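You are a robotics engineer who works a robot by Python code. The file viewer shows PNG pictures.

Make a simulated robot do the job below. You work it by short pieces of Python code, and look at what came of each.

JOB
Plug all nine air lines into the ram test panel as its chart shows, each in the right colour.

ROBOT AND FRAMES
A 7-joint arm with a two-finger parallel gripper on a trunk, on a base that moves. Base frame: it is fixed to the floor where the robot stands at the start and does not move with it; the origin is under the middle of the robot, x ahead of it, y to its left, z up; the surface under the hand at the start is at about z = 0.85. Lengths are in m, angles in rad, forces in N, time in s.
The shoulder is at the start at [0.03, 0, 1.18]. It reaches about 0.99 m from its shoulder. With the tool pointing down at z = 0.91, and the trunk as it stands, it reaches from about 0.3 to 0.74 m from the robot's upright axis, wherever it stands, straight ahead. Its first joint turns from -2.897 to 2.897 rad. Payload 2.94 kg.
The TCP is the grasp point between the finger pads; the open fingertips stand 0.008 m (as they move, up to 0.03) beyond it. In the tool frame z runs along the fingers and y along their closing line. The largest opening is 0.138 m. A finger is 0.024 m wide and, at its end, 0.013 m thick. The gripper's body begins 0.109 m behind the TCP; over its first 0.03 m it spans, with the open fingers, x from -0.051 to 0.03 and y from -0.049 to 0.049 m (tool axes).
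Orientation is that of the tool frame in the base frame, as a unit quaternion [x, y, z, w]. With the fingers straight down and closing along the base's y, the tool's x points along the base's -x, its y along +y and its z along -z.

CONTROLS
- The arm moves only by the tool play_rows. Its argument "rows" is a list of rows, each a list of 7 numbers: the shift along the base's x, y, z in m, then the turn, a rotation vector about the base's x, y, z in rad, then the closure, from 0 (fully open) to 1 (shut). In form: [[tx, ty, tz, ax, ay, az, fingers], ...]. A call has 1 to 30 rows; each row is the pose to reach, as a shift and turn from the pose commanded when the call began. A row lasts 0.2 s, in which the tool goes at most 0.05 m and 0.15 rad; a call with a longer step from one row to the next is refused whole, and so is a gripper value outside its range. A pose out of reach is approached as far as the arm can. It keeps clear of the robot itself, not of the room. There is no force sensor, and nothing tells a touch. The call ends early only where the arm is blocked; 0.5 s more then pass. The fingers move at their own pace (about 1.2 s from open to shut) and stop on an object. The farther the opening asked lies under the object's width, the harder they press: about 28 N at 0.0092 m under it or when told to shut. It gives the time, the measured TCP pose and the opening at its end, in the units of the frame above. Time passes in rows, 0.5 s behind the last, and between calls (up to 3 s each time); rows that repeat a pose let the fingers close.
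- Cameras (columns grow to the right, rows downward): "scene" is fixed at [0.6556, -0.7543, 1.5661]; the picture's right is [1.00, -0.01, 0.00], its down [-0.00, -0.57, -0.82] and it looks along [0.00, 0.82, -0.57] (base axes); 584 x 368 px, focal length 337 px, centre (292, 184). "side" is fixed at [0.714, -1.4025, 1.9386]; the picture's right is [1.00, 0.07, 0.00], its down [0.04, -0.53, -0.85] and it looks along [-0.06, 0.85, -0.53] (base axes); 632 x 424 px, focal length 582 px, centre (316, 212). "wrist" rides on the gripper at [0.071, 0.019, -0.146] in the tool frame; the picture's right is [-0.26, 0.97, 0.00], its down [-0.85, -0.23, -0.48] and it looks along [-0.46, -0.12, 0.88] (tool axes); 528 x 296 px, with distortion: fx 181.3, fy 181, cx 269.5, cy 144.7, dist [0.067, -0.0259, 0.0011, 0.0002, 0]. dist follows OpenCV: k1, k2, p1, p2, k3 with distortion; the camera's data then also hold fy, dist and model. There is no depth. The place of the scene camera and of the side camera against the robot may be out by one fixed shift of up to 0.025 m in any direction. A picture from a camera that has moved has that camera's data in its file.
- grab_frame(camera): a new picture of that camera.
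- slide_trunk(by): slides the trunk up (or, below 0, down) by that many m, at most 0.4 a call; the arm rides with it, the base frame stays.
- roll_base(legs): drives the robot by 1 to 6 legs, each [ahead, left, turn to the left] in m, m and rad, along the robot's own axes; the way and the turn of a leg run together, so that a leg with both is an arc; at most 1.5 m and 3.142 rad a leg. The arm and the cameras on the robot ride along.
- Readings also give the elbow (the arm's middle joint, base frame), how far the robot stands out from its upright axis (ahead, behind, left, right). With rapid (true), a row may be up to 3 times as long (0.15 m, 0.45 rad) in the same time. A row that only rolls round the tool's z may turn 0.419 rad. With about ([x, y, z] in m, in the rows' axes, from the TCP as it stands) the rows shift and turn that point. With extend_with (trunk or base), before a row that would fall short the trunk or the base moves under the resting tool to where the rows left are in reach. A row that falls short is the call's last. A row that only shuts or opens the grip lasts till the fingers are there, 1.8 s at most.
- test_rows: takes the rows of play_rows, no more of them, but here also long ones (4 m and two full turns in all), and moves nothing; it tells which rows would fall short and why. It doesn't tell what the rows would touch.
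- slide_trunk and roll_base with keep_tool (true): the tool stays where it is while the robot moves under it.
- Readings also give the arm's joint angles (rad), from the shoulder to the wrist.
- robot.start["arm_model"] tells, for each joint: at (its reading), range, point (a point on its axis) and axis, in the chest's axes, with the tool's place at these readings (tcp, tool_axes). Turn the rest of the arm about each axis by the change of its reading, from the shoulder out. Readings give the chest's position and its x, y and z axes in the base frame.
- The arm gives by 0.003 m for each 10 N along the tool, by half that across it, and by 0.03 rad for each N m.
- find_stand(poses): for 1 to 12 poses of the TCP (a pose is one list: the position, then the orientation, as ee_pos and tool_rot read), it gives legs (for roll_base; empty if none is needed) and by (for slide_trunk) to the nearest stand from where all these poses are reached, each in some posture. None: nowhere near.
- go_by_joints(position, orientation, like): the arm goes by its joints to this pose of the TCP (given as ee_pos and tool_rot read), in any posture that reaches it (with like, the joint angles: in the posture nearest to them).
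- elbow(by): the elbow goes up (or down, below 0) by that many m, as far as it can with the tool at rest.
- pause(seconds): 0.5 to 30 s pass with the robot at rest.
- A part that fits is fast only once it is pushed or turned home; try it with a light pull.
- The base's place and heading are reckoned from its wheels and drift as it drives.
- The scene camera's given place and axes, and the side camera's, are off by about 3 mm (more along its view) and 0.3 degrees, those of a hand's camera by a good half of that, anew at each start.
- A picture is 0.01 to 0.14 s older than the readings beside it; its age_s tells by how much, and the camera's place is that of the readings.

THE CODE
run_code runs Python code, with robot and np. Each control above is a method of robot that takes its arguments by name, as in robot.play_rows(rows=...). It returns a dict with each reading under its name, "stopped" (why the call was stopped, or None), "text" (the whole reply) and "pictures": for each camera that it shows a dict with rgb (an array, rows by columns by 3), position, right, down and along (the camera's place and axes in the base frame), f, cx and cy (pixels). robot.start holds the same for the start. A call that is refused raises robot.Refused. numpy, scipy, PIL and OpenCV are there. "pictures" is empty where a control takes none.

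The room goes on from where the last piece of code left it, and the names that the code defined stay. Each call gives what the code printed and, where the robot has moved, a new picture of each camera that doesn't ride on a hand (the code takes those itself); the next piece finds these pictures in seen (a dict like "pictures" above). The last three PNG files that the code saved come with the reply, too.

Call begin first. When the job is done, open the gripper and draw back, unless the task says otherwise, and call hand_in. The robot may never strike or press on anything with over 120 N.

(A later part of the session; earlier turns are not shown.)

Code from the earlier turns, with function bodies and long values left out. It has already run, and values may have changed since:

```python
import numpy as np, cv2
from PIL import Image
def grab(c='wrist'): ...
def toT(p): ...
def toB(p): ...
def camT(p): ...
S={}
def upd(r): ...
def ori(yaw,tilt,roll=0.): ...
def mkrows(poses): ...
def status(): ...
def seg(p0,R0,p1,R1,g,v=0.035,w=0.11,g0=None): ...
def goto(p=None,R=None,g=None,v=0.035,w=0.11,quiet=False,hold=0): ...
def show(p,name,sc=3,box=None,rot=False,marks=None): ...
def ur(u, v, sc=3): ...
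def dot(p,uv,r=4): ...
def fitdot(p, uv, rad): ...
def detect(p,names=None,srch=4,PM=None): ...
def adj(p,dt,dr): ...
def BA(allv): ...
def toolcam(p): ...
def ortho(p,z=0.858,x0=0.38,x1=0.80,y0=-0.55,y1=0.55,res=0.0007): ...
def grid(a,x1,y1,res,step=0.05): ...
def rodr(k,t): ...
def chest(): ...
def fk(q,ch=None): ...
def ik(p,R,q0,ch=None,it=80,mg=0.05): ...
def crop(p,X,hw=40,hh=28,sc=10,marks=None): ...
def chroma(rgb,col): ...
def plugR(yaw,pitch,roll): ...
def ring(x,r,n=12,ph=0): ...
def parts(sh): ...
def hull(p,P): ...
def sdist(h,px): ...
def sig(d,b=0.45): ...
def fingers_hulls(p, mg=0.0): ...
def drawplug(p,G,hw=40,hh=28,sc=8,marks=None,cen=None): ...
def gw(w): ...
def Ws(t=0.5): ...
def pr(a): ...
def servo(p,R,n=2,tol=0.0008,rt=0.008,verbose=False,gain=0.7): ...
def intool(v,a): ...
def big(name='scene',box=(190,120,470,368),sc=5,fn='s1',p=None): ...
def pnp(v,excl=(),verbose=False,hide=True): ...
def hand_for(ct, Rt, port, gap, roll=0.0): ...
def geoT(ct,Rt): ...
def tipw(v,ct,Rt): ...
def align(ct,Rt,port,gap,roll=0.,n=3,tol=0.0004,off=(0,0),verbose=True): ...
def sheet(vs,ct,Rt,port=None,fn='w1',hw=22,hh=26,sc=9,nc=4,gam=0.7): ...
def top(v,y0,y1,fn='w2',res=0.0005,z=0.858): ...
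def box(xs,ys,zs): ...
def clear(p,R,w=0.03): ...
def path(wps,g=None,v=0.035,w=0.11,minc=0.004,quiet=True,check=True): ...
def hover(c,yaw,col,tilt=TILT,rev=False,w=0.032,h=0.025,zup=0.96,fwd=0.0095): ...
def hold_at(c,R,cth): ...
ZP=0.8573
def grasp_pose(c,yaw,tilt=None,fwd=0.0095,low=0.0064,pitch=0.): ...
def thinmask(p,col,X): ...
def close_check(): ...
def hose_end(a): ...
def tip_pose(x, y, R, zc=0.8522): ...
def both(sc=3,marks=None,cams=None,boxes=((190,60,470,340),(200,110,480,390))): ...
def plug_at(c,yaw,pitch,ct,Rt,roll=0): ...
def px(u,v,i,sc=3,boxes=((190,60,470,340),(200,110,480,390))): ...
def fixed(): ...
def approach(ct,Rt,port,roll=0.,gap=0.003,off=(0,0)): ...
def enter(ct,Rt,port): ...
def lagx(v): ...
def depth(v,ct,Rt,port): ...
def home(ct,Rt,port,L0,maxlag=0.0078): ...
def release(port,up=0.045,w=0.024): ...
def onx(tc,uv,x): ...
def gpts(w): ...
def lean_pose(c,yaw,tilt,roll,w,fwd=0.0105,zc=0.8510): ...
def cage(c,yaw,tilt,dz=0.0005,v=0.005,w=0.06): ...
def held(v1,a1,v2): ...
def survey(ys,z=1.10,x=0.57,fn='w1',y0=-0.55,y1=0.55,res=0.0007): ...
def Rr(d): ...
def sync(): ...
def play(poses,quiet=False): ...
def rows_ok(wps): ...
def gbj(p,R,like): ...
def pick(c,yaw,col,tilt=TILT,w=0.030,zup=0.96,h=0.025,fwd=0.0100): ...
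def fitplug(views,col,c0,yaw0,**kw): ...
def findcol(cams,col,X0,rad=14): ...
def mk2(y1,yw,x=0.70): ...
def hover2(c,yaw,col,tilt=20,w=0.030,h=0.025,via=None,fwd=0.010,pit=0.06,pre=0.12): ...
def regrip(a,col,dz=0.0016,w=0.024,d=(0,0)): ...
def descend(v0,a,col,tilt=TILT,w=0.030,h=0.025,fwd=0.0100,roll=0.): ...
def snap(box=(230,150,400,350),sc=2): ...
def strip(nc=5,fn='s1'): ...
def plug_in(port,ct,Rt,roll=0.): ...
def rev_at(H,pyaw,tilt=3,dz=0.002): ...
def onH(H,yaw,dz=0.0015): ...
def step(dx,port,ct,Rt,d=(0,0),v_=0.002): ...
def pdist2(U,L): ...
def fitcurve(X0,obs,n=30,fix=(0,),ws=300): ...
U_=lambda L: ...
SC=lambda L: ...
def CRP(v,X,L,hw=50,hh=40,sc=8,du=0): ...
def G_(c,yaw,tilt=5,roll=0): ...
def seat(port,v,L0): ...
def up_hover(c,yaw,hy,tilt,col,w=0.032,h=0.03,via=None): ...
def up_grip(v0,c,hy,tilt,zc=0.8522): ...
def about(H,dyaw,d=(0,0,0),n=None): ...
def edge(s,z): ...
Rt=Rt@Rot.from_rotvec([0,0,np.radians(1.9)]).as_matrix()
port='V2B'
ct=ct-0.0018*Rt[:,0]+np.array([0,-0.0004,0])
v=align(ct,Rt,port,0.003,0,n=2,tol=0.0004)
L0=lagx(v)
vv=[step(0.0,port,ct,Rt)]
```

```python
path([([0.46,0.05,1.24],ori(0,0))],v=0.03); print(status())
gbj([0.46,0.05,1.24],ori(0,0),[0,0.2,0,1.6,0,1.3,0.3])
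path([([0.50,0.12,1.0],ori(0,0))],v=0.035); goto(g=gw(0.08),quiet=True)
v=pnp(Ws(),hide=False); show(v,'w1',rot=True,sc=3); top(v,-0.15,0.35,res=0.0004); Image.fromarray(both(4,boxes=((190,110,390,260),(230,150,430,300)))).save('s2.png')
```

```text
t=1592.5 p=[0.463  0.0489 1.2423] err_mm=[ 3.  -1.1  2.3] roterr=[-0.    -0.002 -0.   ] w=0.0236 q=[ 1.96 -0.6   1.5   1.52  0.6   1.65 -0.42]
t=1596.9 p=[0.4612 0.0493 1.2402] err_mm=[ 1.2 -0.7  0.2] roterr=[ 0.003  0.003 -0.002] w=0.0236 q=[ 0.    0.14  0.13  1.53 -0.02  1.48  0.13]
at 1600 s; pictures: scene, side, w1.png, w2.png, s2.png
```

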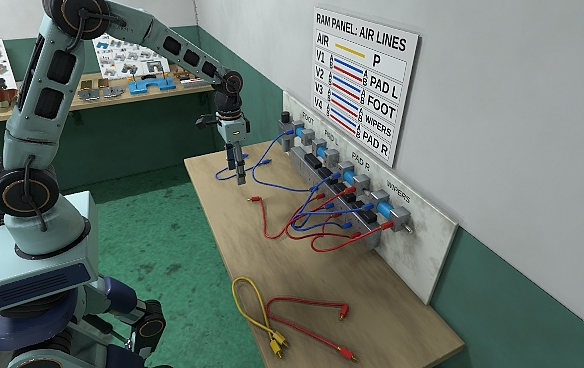

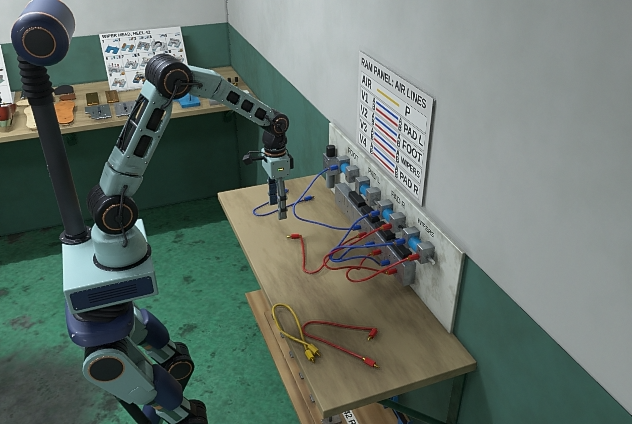

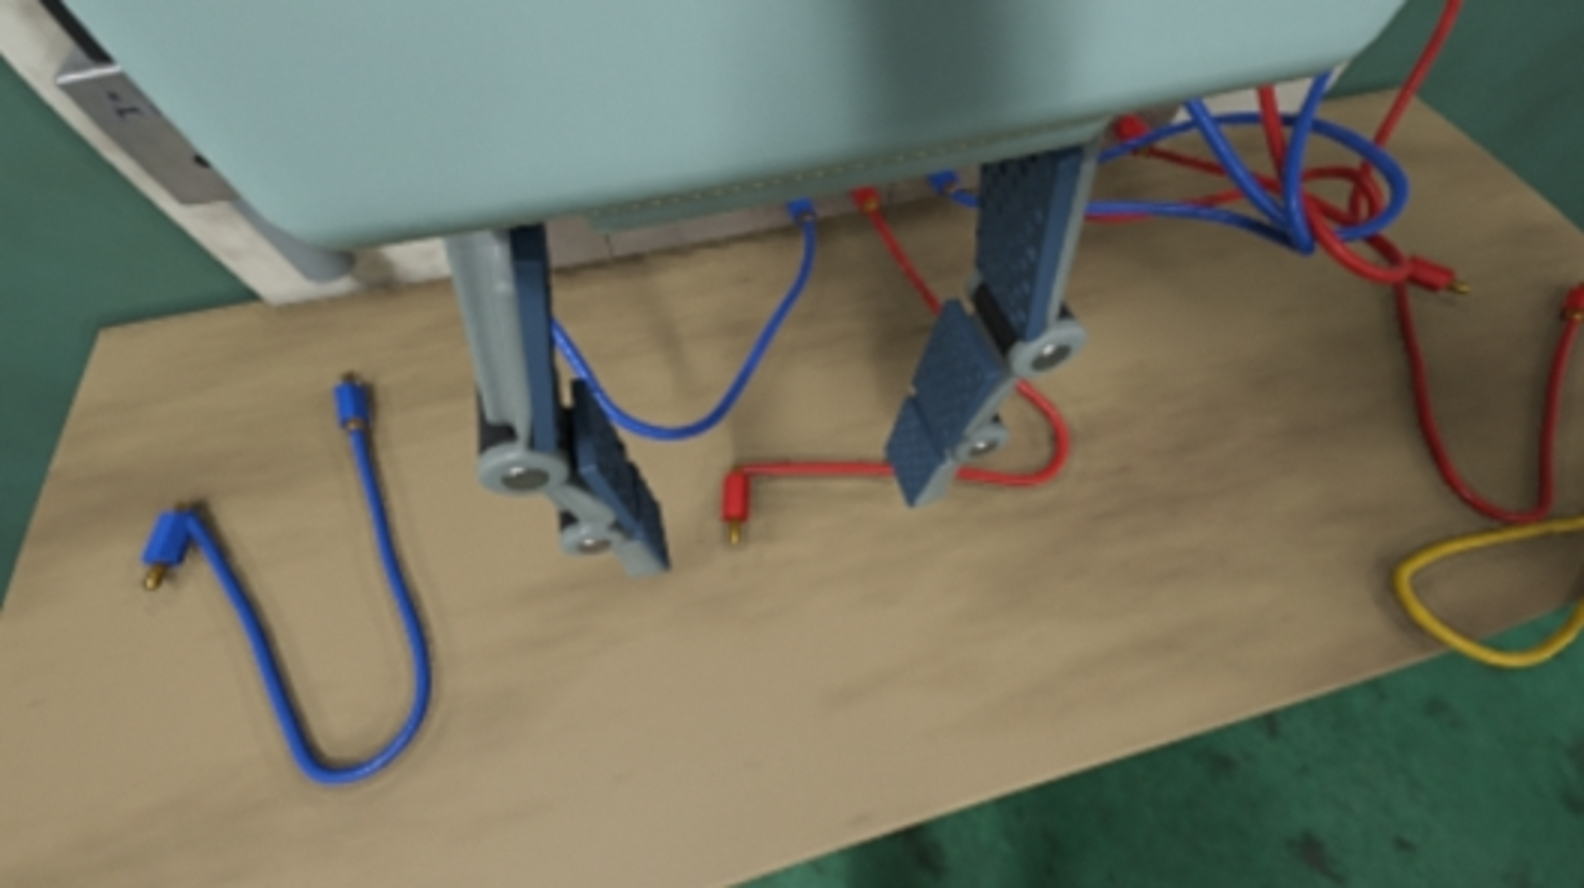

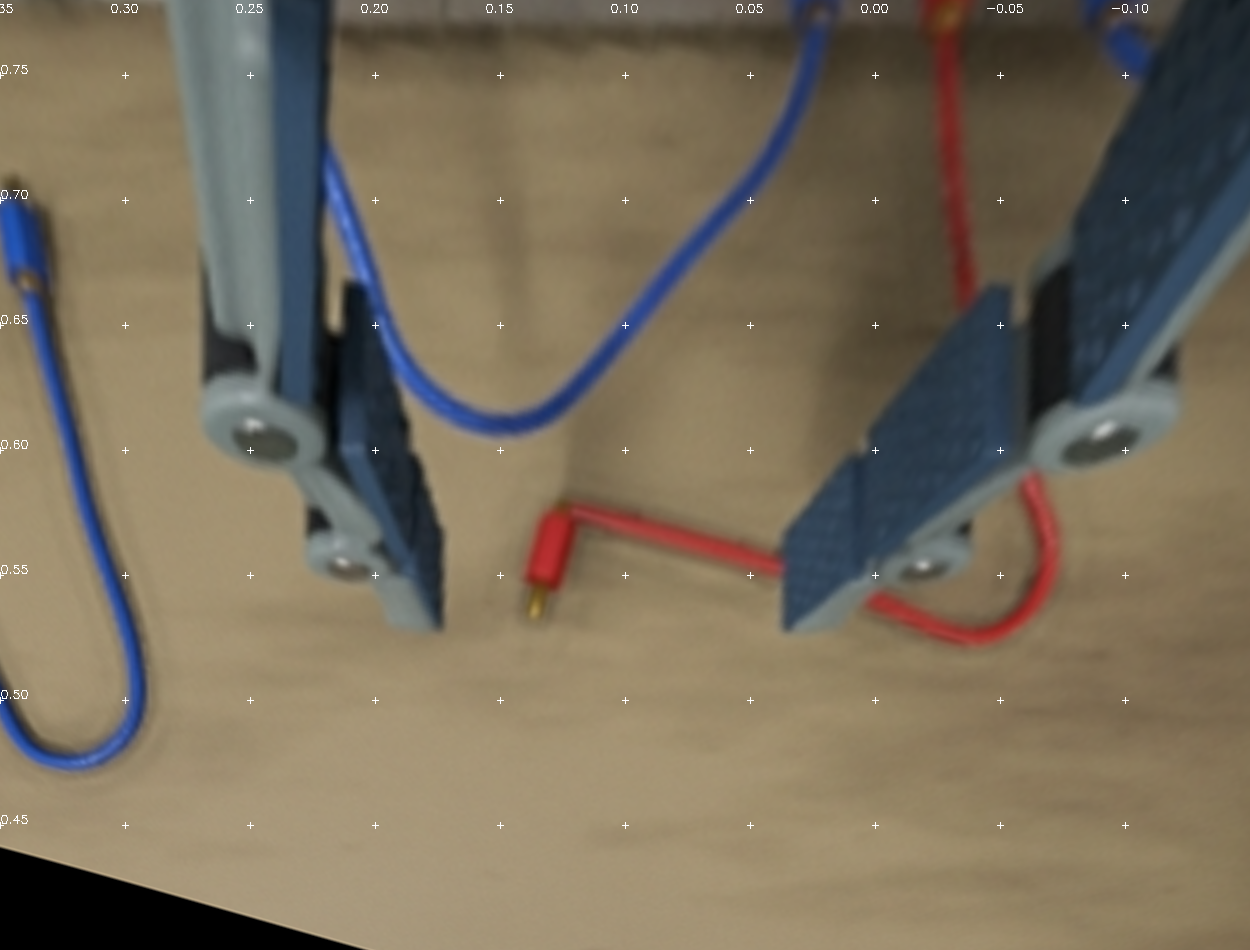

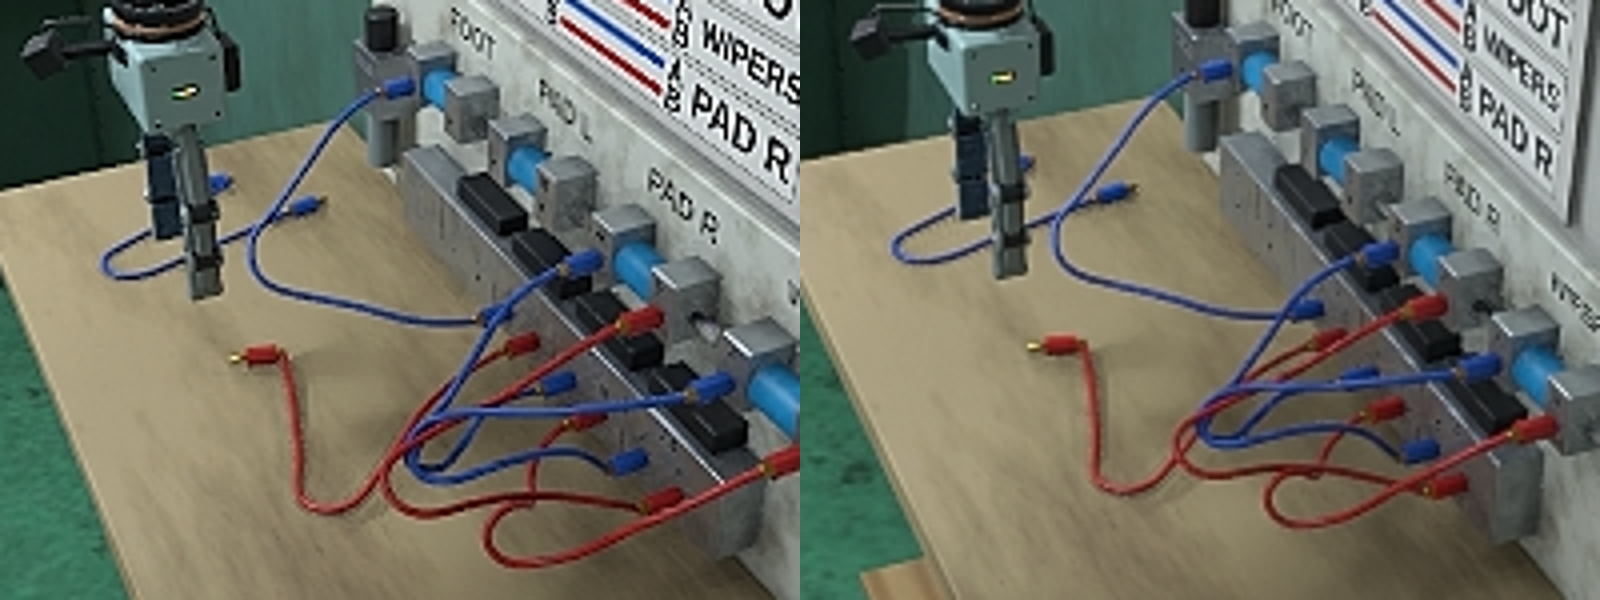

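```python
goto(g=gw(0.03),quiet=True)
R=ori(-15,20); c=np.array([0.556,0.131]); p=tip_pose(c[0],c[1],R)
path([(p+[-0.05,0.013,0.08],R),(p+[-0.02,0.005,0.03],R),(p+[-0.005,0.001,0.022],R)],v=0.02)
v0=Ws(); a,e,G=fitplug([v0],'r',[0.559,0.130,ZP],165,sd=(.01,.01,.0002,.3,.005,.02),iters=(2.5,1.5,0.8,0.5)); print(pr(a),round(e,3),status())
Image.fromarray(drawplug(v0,G,60,45,8)).save('w1.png'); show(v0,'w2',rot=True,sc=2);
```

```text
c=[0.5591 0.1317 0.8573] ypr=[163.8   0.   -0.1] 0.083 t=1603.8 p=[0.5394 0.1345 0.9062] err_mm=[-1.7 -0.1 -0.3] roterr=[0.003 0.003 0.004] w=0.0302 q=[-0.5   0.6  -0.17  1.97 -0.35  0.31  0.96]
at 1604 s; pictures: scene, side, w1.png, w2.png
```

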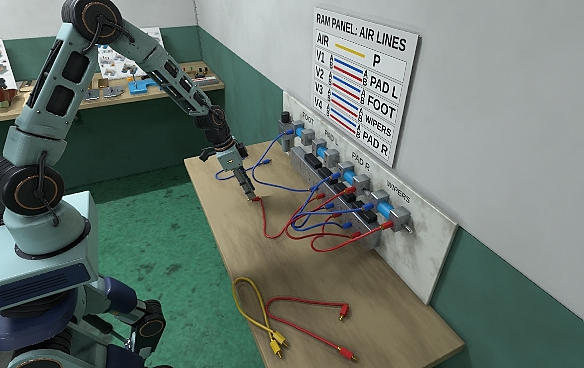

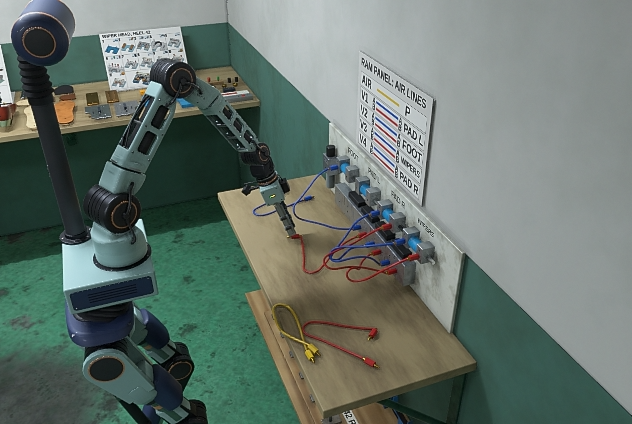

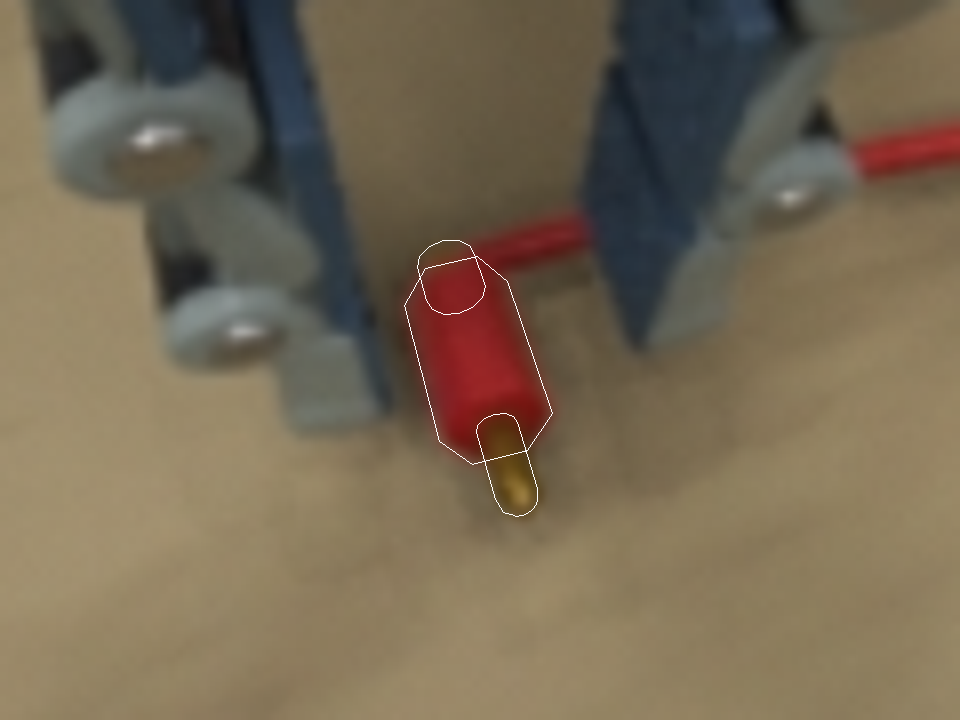

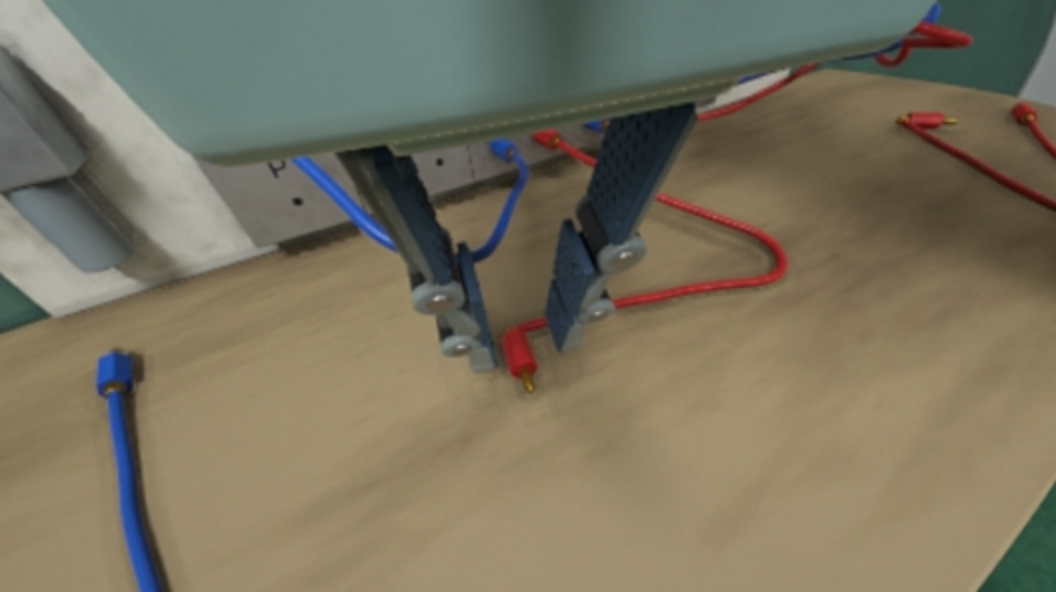

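```python
u=np.array([np.cos(a[3]),np.sin(a[3])]); H=a[:2]-0.02*u
v1,v2=up_grip(v0,a[:2]+0.001*u,np.degrees(a[3])-180,20,zc=0.8518)
goto(S['cp']+[0,0,0.001],quiet=True)
path([(S['cp']+[-0.06,0,0],None)],v=0.01,minc=0.001); H=H+[-0.06,0]
path(about(H,-72,(-0.005,0,0)),v=0.01,w=0.08,minc=0.001); v3=Ws()
goto(g=gw(0.03),quiet=True); goto(S['cp']+[-0.005,0,0.04],quiet=True,v=0.015); v4=Ws()
Image.fromarray(np.vstack([show(x,None,rot=True,sc=2) for x in (v3,v4)])).save('w1.png'); top(v4,-0.15,0.3);
```

```text
closed t=1608.3 p=[0.5484 0.1341 0.8825] err_mm=[-1.1 -1.2 -0.9] roterr=[ 0.003 -0.001  0.003] w=0.0166 q=[-0.51  0.67 -0.19  1.93 -0.34  0.28  0.98]
at 1618 s; pictures: scene, side, w1.png, w2.png
```

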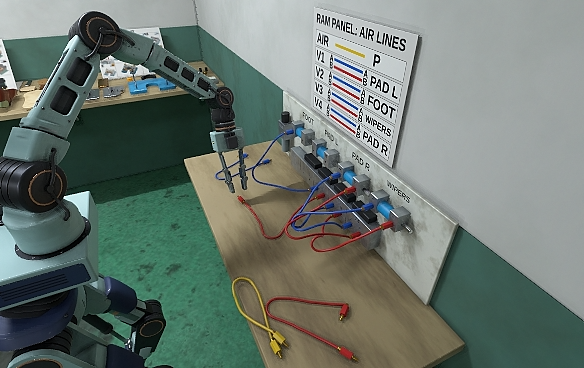

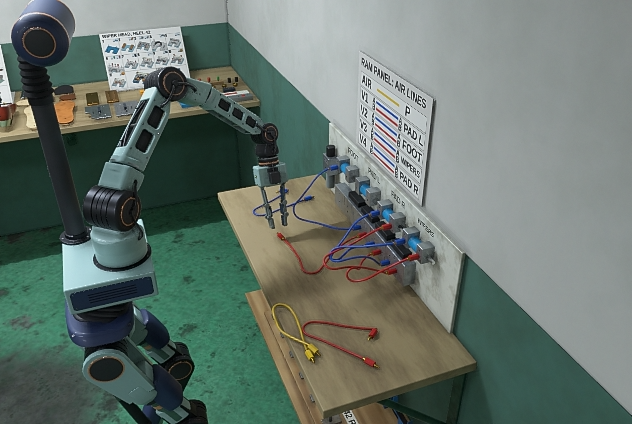

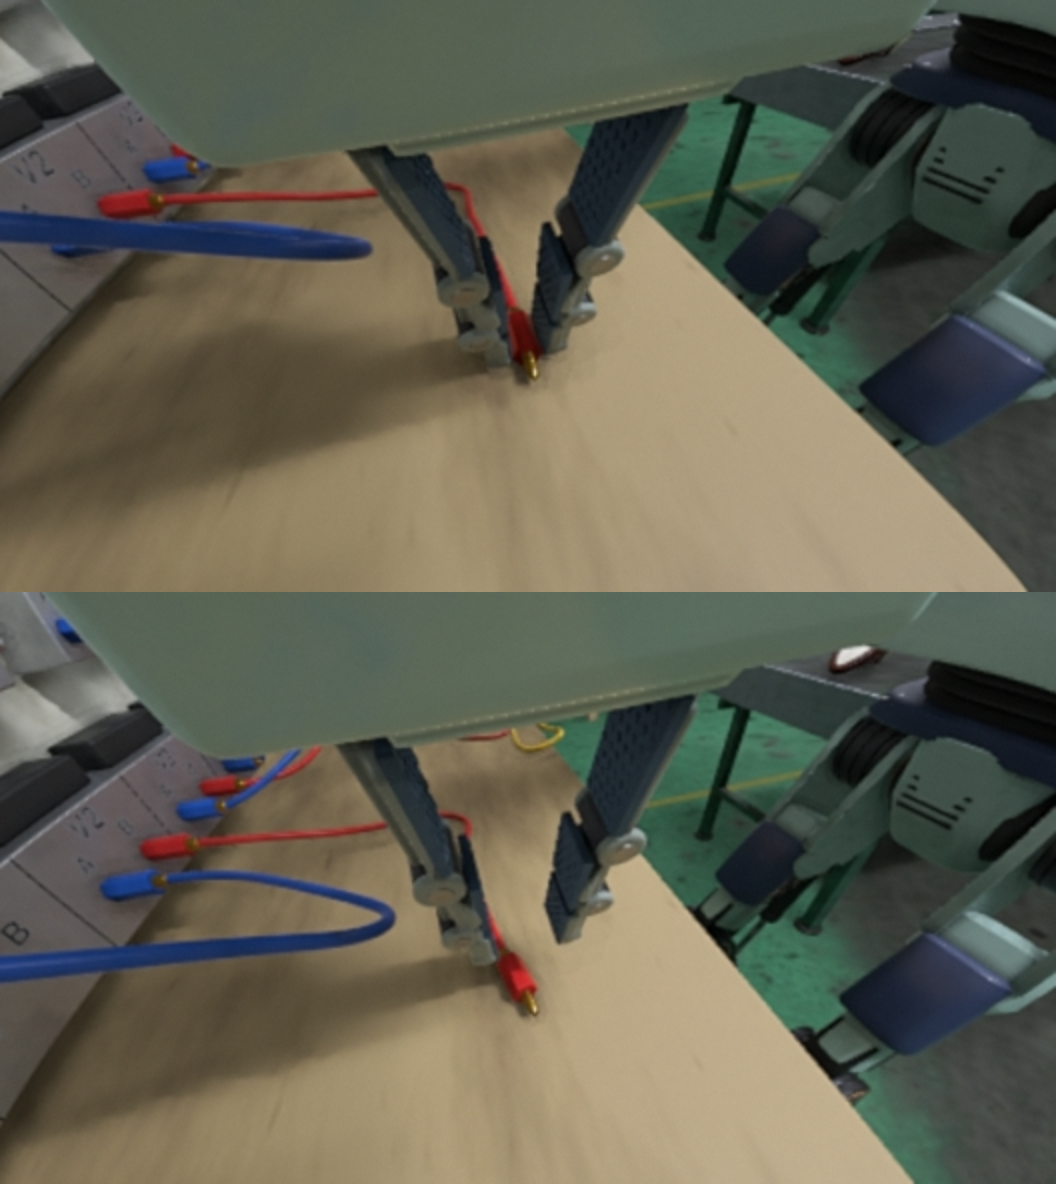

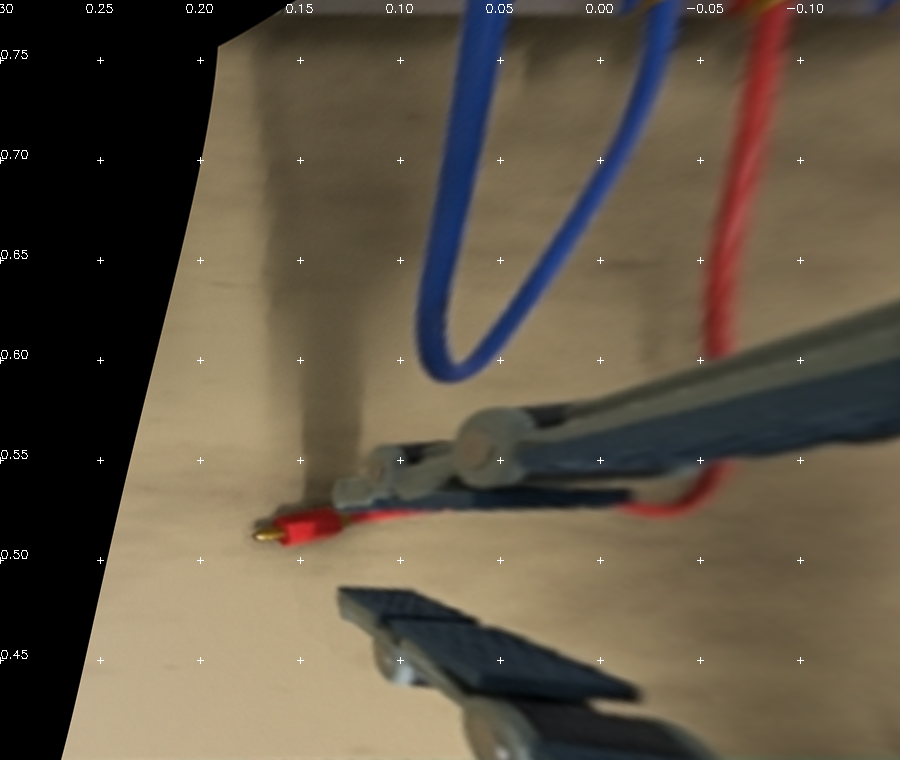

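```python
path([([0.48,0.15,1.0],ori(-70,10)),([0.48,0.14,1.0],ori(10,5))],v=0.03)
path([([0.49,0.13,1.0],ori(90,15))],v=0.03)
v0,a,G=hover2([0.517,0.147,ZP],99,'r',tilt=20,w=0.03,pre=0.05)
```

```text
clear at grasp (0.0334, 'kn')
c=[0.5144 0.1456 0.8573] ypr=[101.1  -0.    0.2] 0.087 t=1627.2 p=[0.5178 0.1356 0.9094] err_mm=[-1.  -0.   1.2] roterr=[ 0.001 -0.002 -0.002] w=0.03 q=[ 0.21  0.73  0.39  1.76  0.15  0.71 -1.75]
at 1627 s; pictures: scene, side, w1.png, w2.png
```

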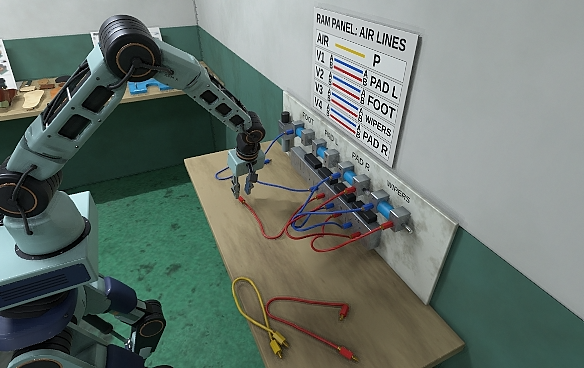

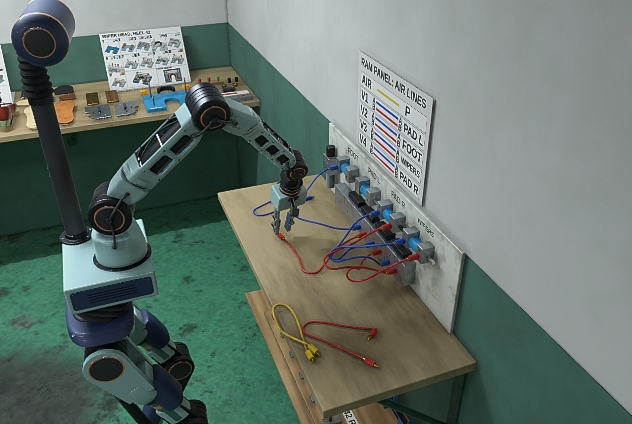

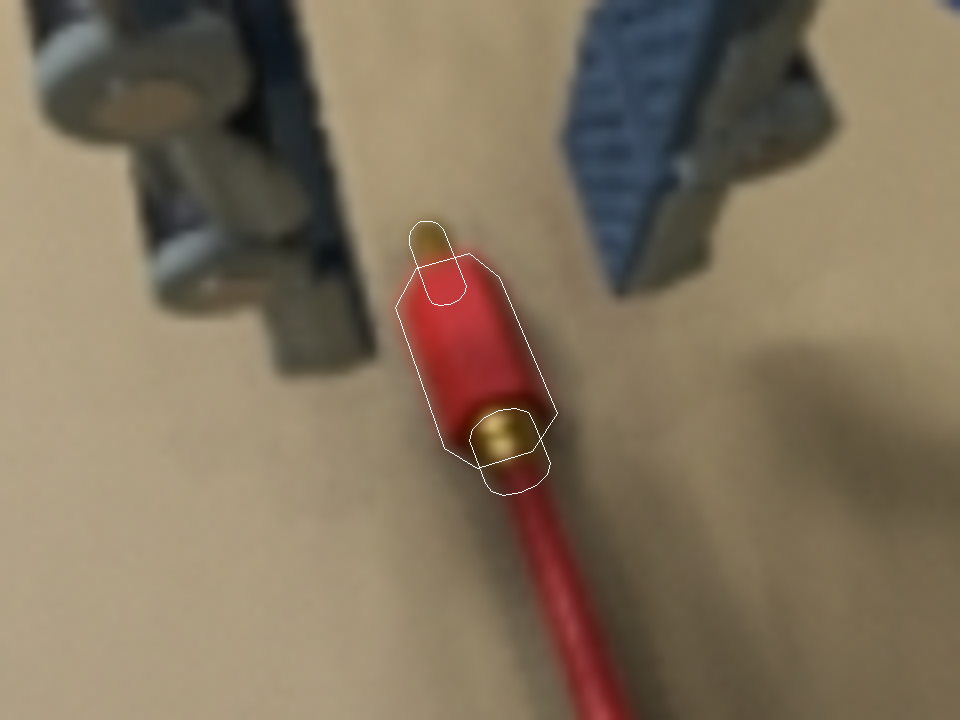

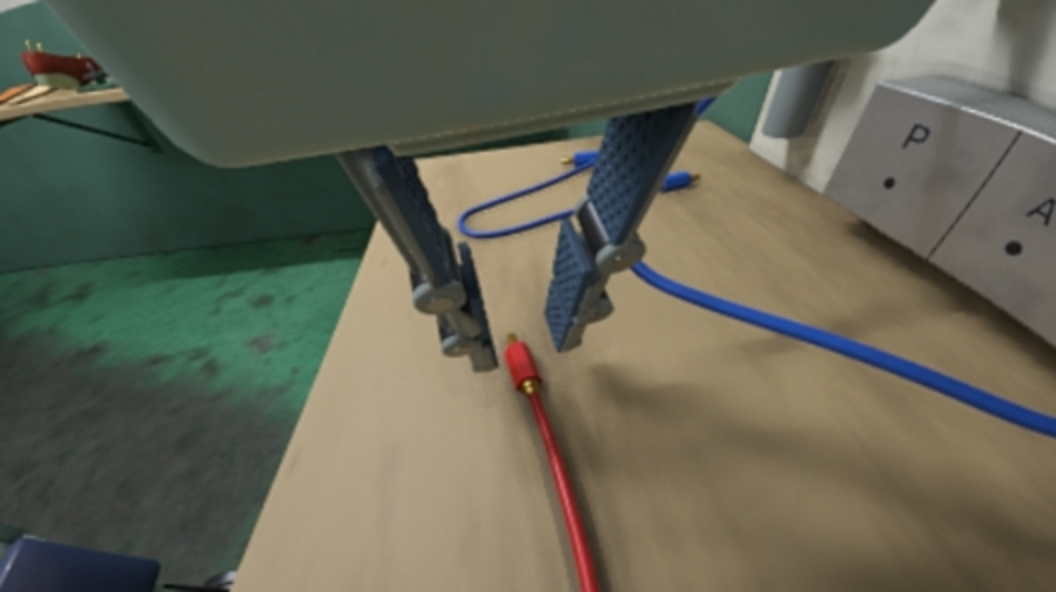

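```python
a[3]=np.radians(99)
ct,Rt,vs=descend(v0,a,'r',20); print(ct)
ims=[]; B=(200,120,340,260); vv=[vs[-1]]
for c,y,p in [([0.513,0.14,0.90],96,3),([0.52,0.125,0.98],80,12),([0.58,0.125,1.03],50,12),([0.65,0.145,1.035],20,6),([0.695,0.157,1.027],3,0)]:
    path([plug_at(c,y,p,ct,Rt)],v=0.012,w=0.07); vv.append(Ws()); snap(B,2)
strip(5); sheet(vv[::2]+vv[-1:],ct,Rt,nc=5); show(vv[-1],'w2',rot=True,sc=2); print(status())
```

```text
low c=[0.5143 0.144  0.8573] ypr=[99.8 -0.   0.2] 0.079 corner z 0.8511 [-0.0003  0.0008  0.0278]
closed t=1632.7 p=[0.5157 0.1348 0.883 ] err_mm=[-0.1 -0.6  1.1] roterr=[-0.001  0.001 -0.003] w=0.0159 q=[ 0.2   0.78  0.38  1.77  0.13  0.67 -1.75]
[-0.0003  0.0008  0.0278]
t=1644.7 p=[0.6854 0.1563 1.0539] err_mm=[0.  0.6 0.8] roterr=[-0.004  0.    -0.005] w=0.0165 q=[-0.4   0.68 -0.22  1.32  0.09  0.82  0.15]
at 1645 s; pictures: scene, side, s1.png, w1.png, w2.png
```

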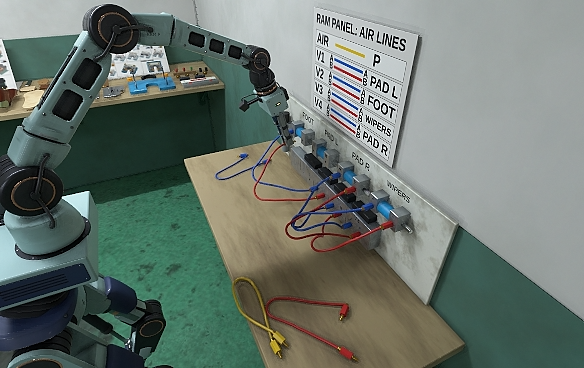

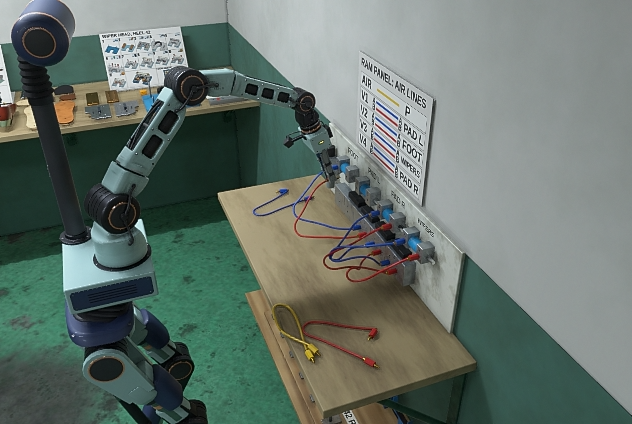

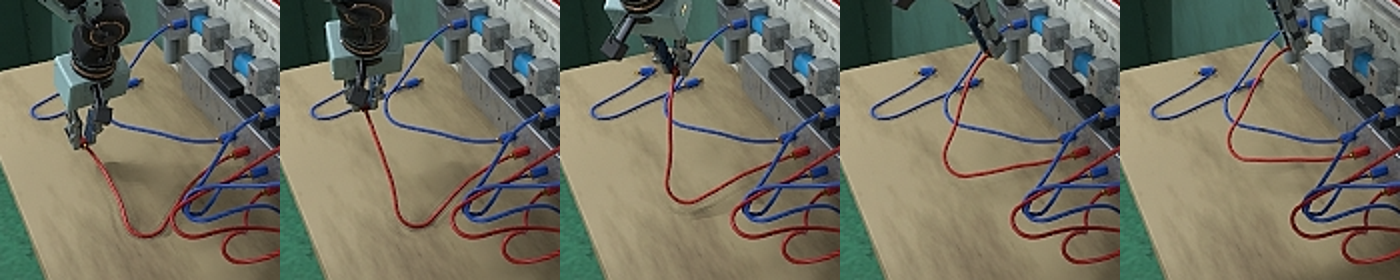

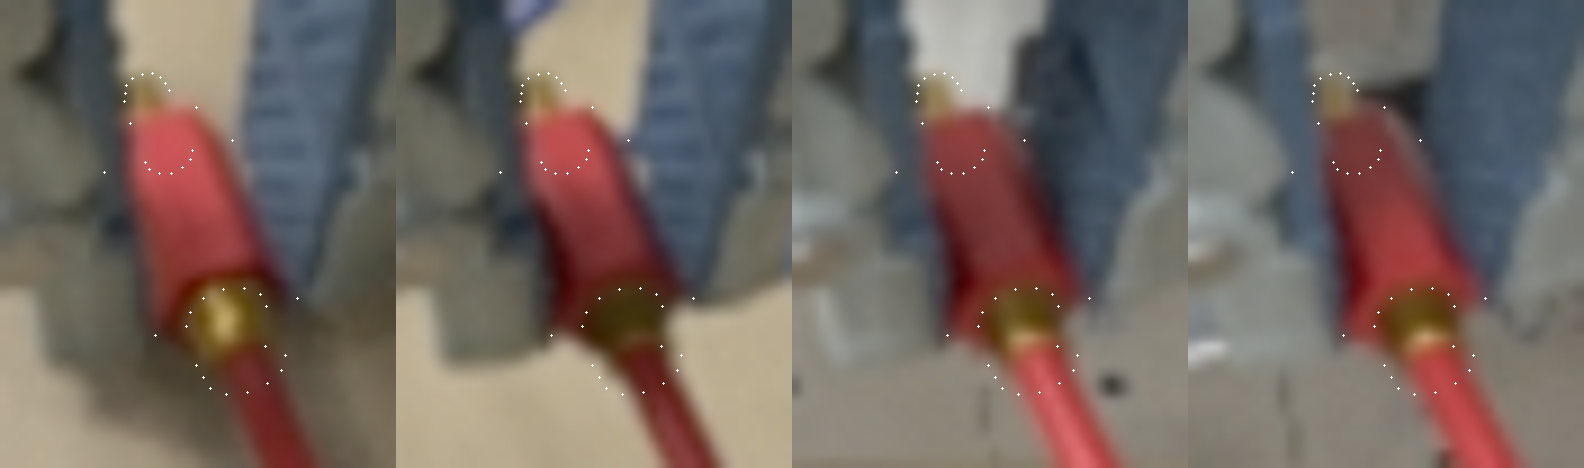

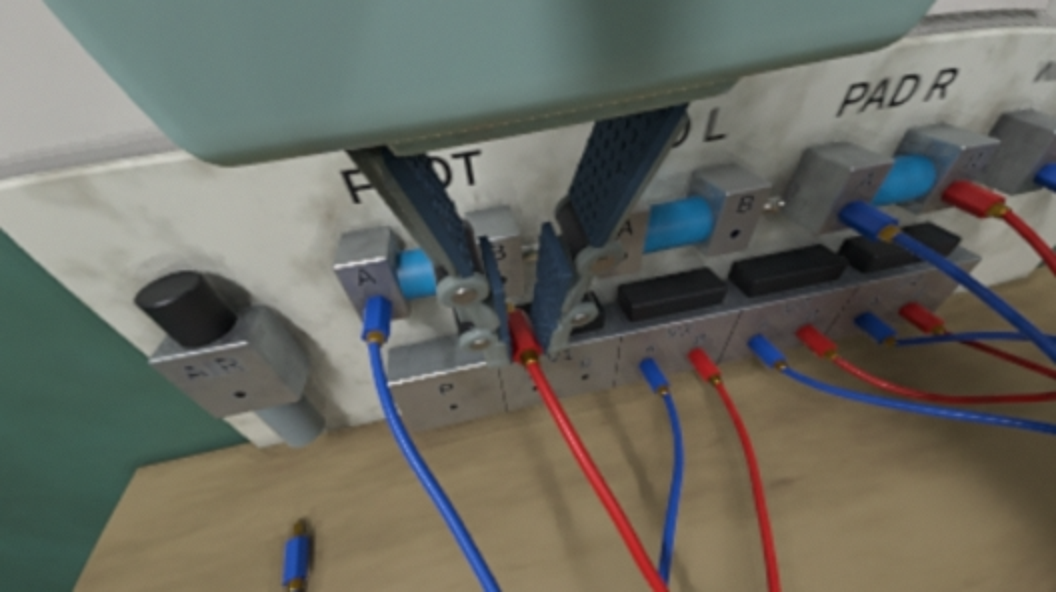

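```python
port='FB'; v=approach(ct,Rt,port,0); L0=lagx(v); print(status())
sheet([v],ct,Rt,port,sc=14);
```

```text
clear at home (0.0008, 'tip')
   align 4 [-0.11  0.21 -0.42] [ 0.003  0.001 -0.003]
t=1647.4 p=[0.7092 0.1572 1.0506] err_mm=[-0.5  0.3  0.6] roterr=[-0.004  0.     0.004] w=0.0165 q=[-0.4   0.76 -0.24  1.19  0.1   0.88  0.2 ]
at 1647 s; pictures: scene, side, w1.png
```

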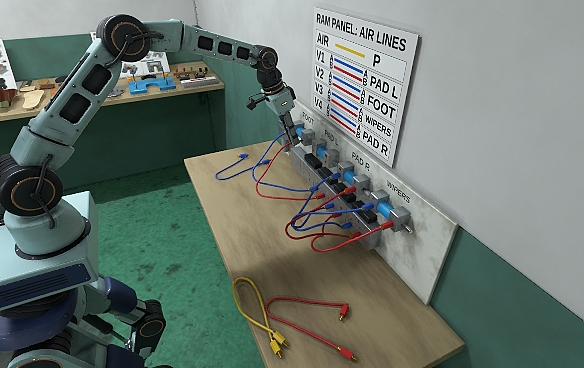

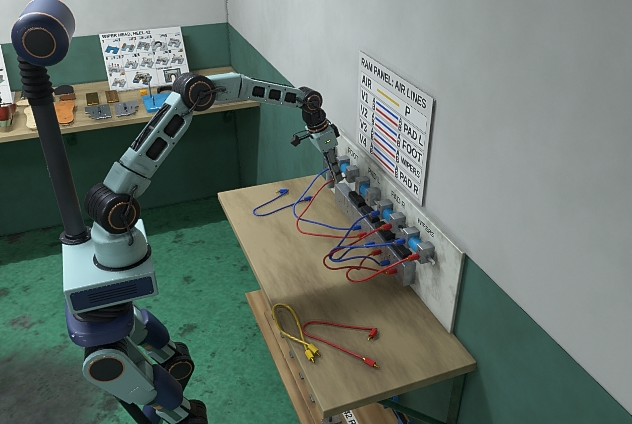

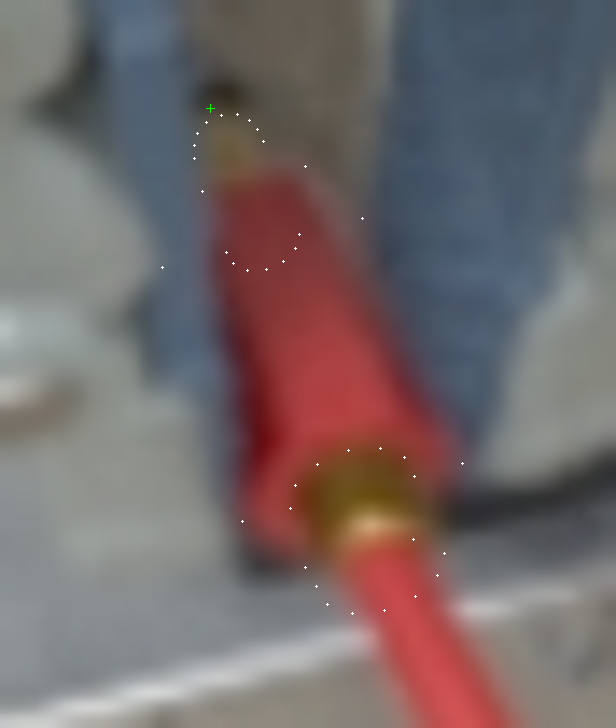

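```python
ok=seat(port,v,L0)
```

```text
step 4 tip-port [ 0.5 -1.  -0.3] lag [-0.  -0.5  0.4] rot [-0.002 -0.002  0.004] w 0.0159
   step 4 tip-port [ 2.3 -0.7 -0.1] lag [-1.6 -0.2  0.6] rot [-0.002  0.001  0.005] w 0.0159
NOT SEATED
at 1650 s; pictures: scene, side, w1.png
```

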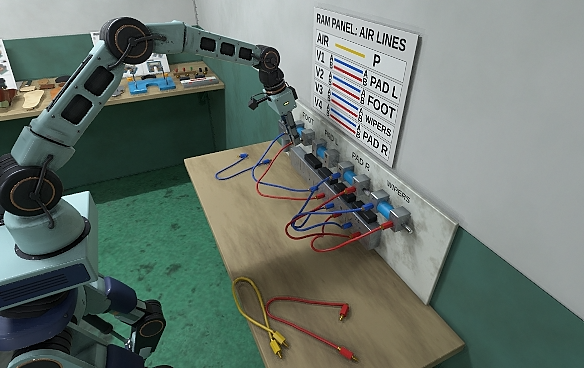

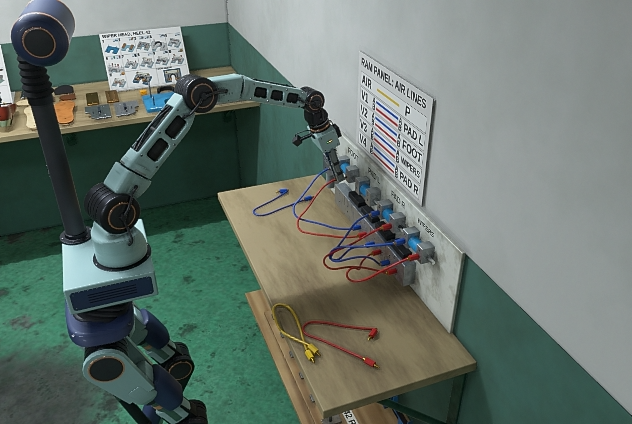

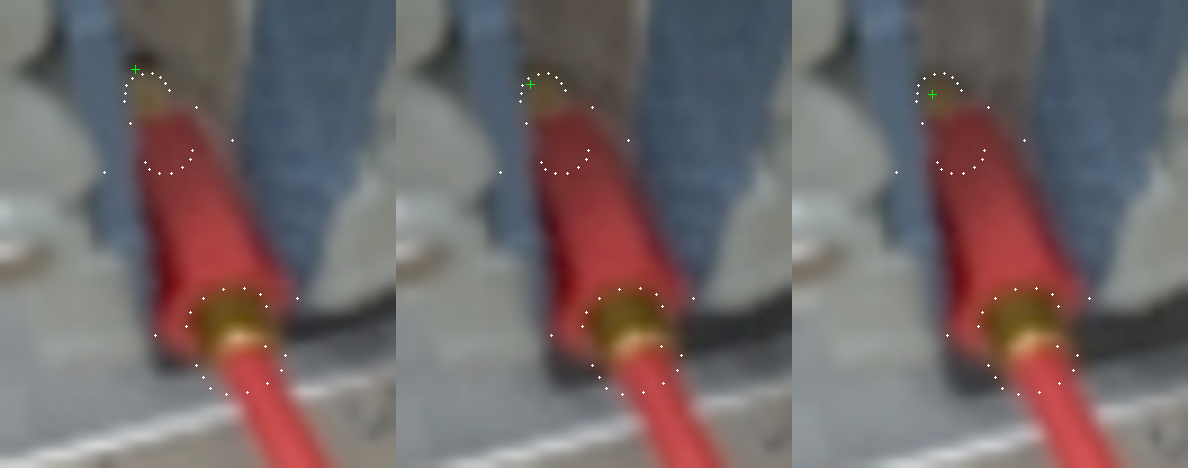

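```python
va=step(0.0025,port,ct,Rt,d=(0.0003,0)); vv=[va]
if depth(va,ct,Rt,port)>0.0038:
    vs2,d1,d2=home(ct,Rt,port,L0); vv+=vs2[-3:]
sheet(vv,ct,Rt,port);
```

```text
step 5 tip-port [ 5.8 -0.8 -0.2] lag [-0.6 -0.6  0.6] rot [-0.001  0.001  0.005] w 0.0159
   step 5 tip-port [ 6.8 -0.8 -0.2] lag [-2.  -0.5  0.7] rot [-0.001  0.006  0.004] w 0.0159
   step 5 tip-port [ 7.6 -0.5 -0.8] lag [-3.5 -0.2  0.3] rot [-0.002  0.01   0.003] w 0.0159
   step 5 tip-port [ 8.4 -0.3 -0.9] lag [-5.2  0.   0.3] rot [-0.003  0.013  0.002] w 0.0159
   step 4 tip-port [11.6 -0.3 -0.9] lag [-4.6 -0.   0.2] rot [-0.001  0.012  0.003] w 0.0159
   step 4 tip-port [12.5 -0.2 -1. ] lag [-5.9  0.   0.3] rot [-0.002  0.017  0.003] w 0.0159
   step 4 tip-port [12.7 -0.  -1. ] lag [-8.1  0.3  0.5] rot [-0.002  0.023  0.003] w 0.0159
   step 4 tip-port [12.6  0.1 -0.4] lag [1.9 0.3 0.2] rot [-0.001 -0.001  0.003] w 0.0159
depth pushed 12.7, pulled 12.6, pull lag 1.3
at 1661 s; pictures: scene, side, w1.png
```

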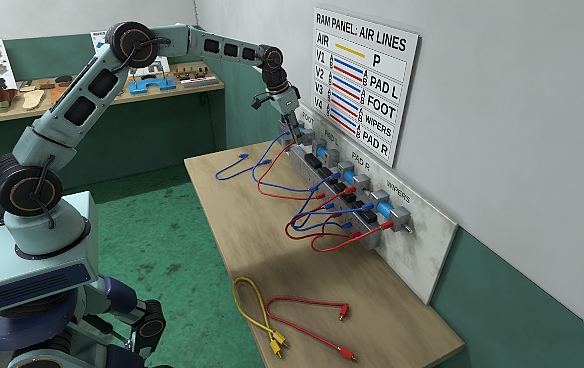

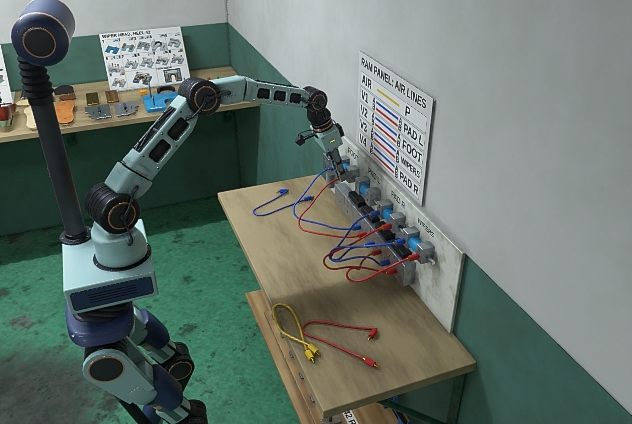

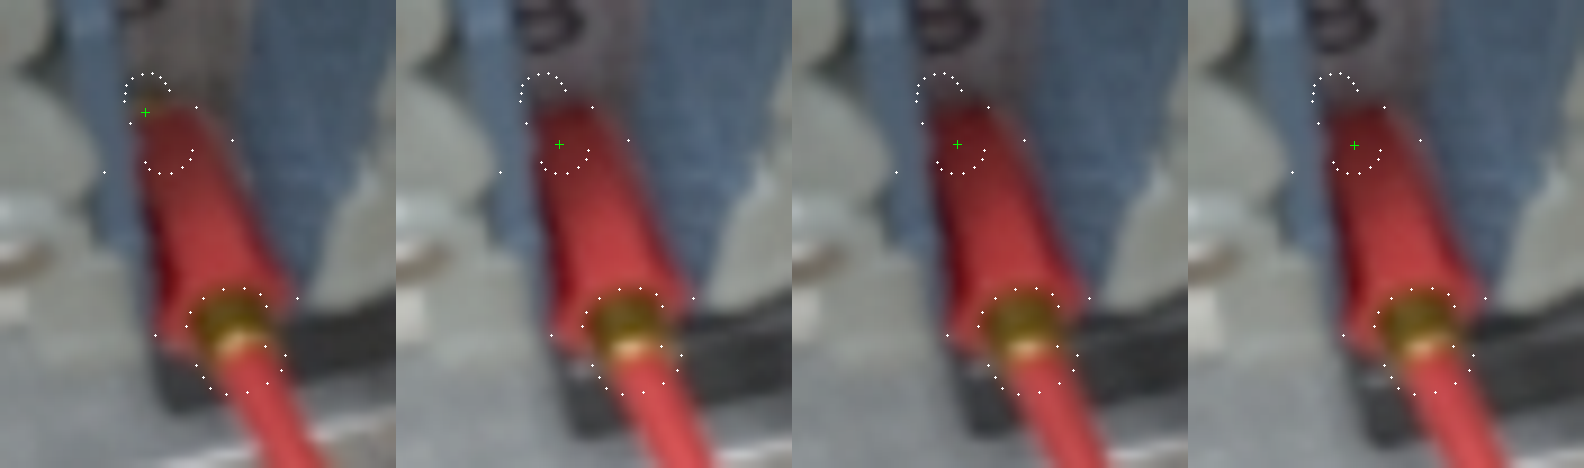

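```python
release('FB')
path([([0.66,0.14,1.13],ori(0,10)),([0.58,0.12,1.15],ori(0,5))],v=0.03); goto(g=0,quiet=True)
va=pnp(Ws(),hide=False); show(va,'w1',rot=True,sc=3)
path([([0.58,-0.02,1.15],ori(0,5))],v=0.03); vb=pnp(Ws(),hide=False); show(vb,'w2',rot=True,sc=3)
Image.fromarray(both(4,boxes=((190,110,390,260),(230,150,430,300)))).save('s2.png')
```

```text
at 1668 s; pictures: scene, side, w1.png, w2.png, s2.png
```

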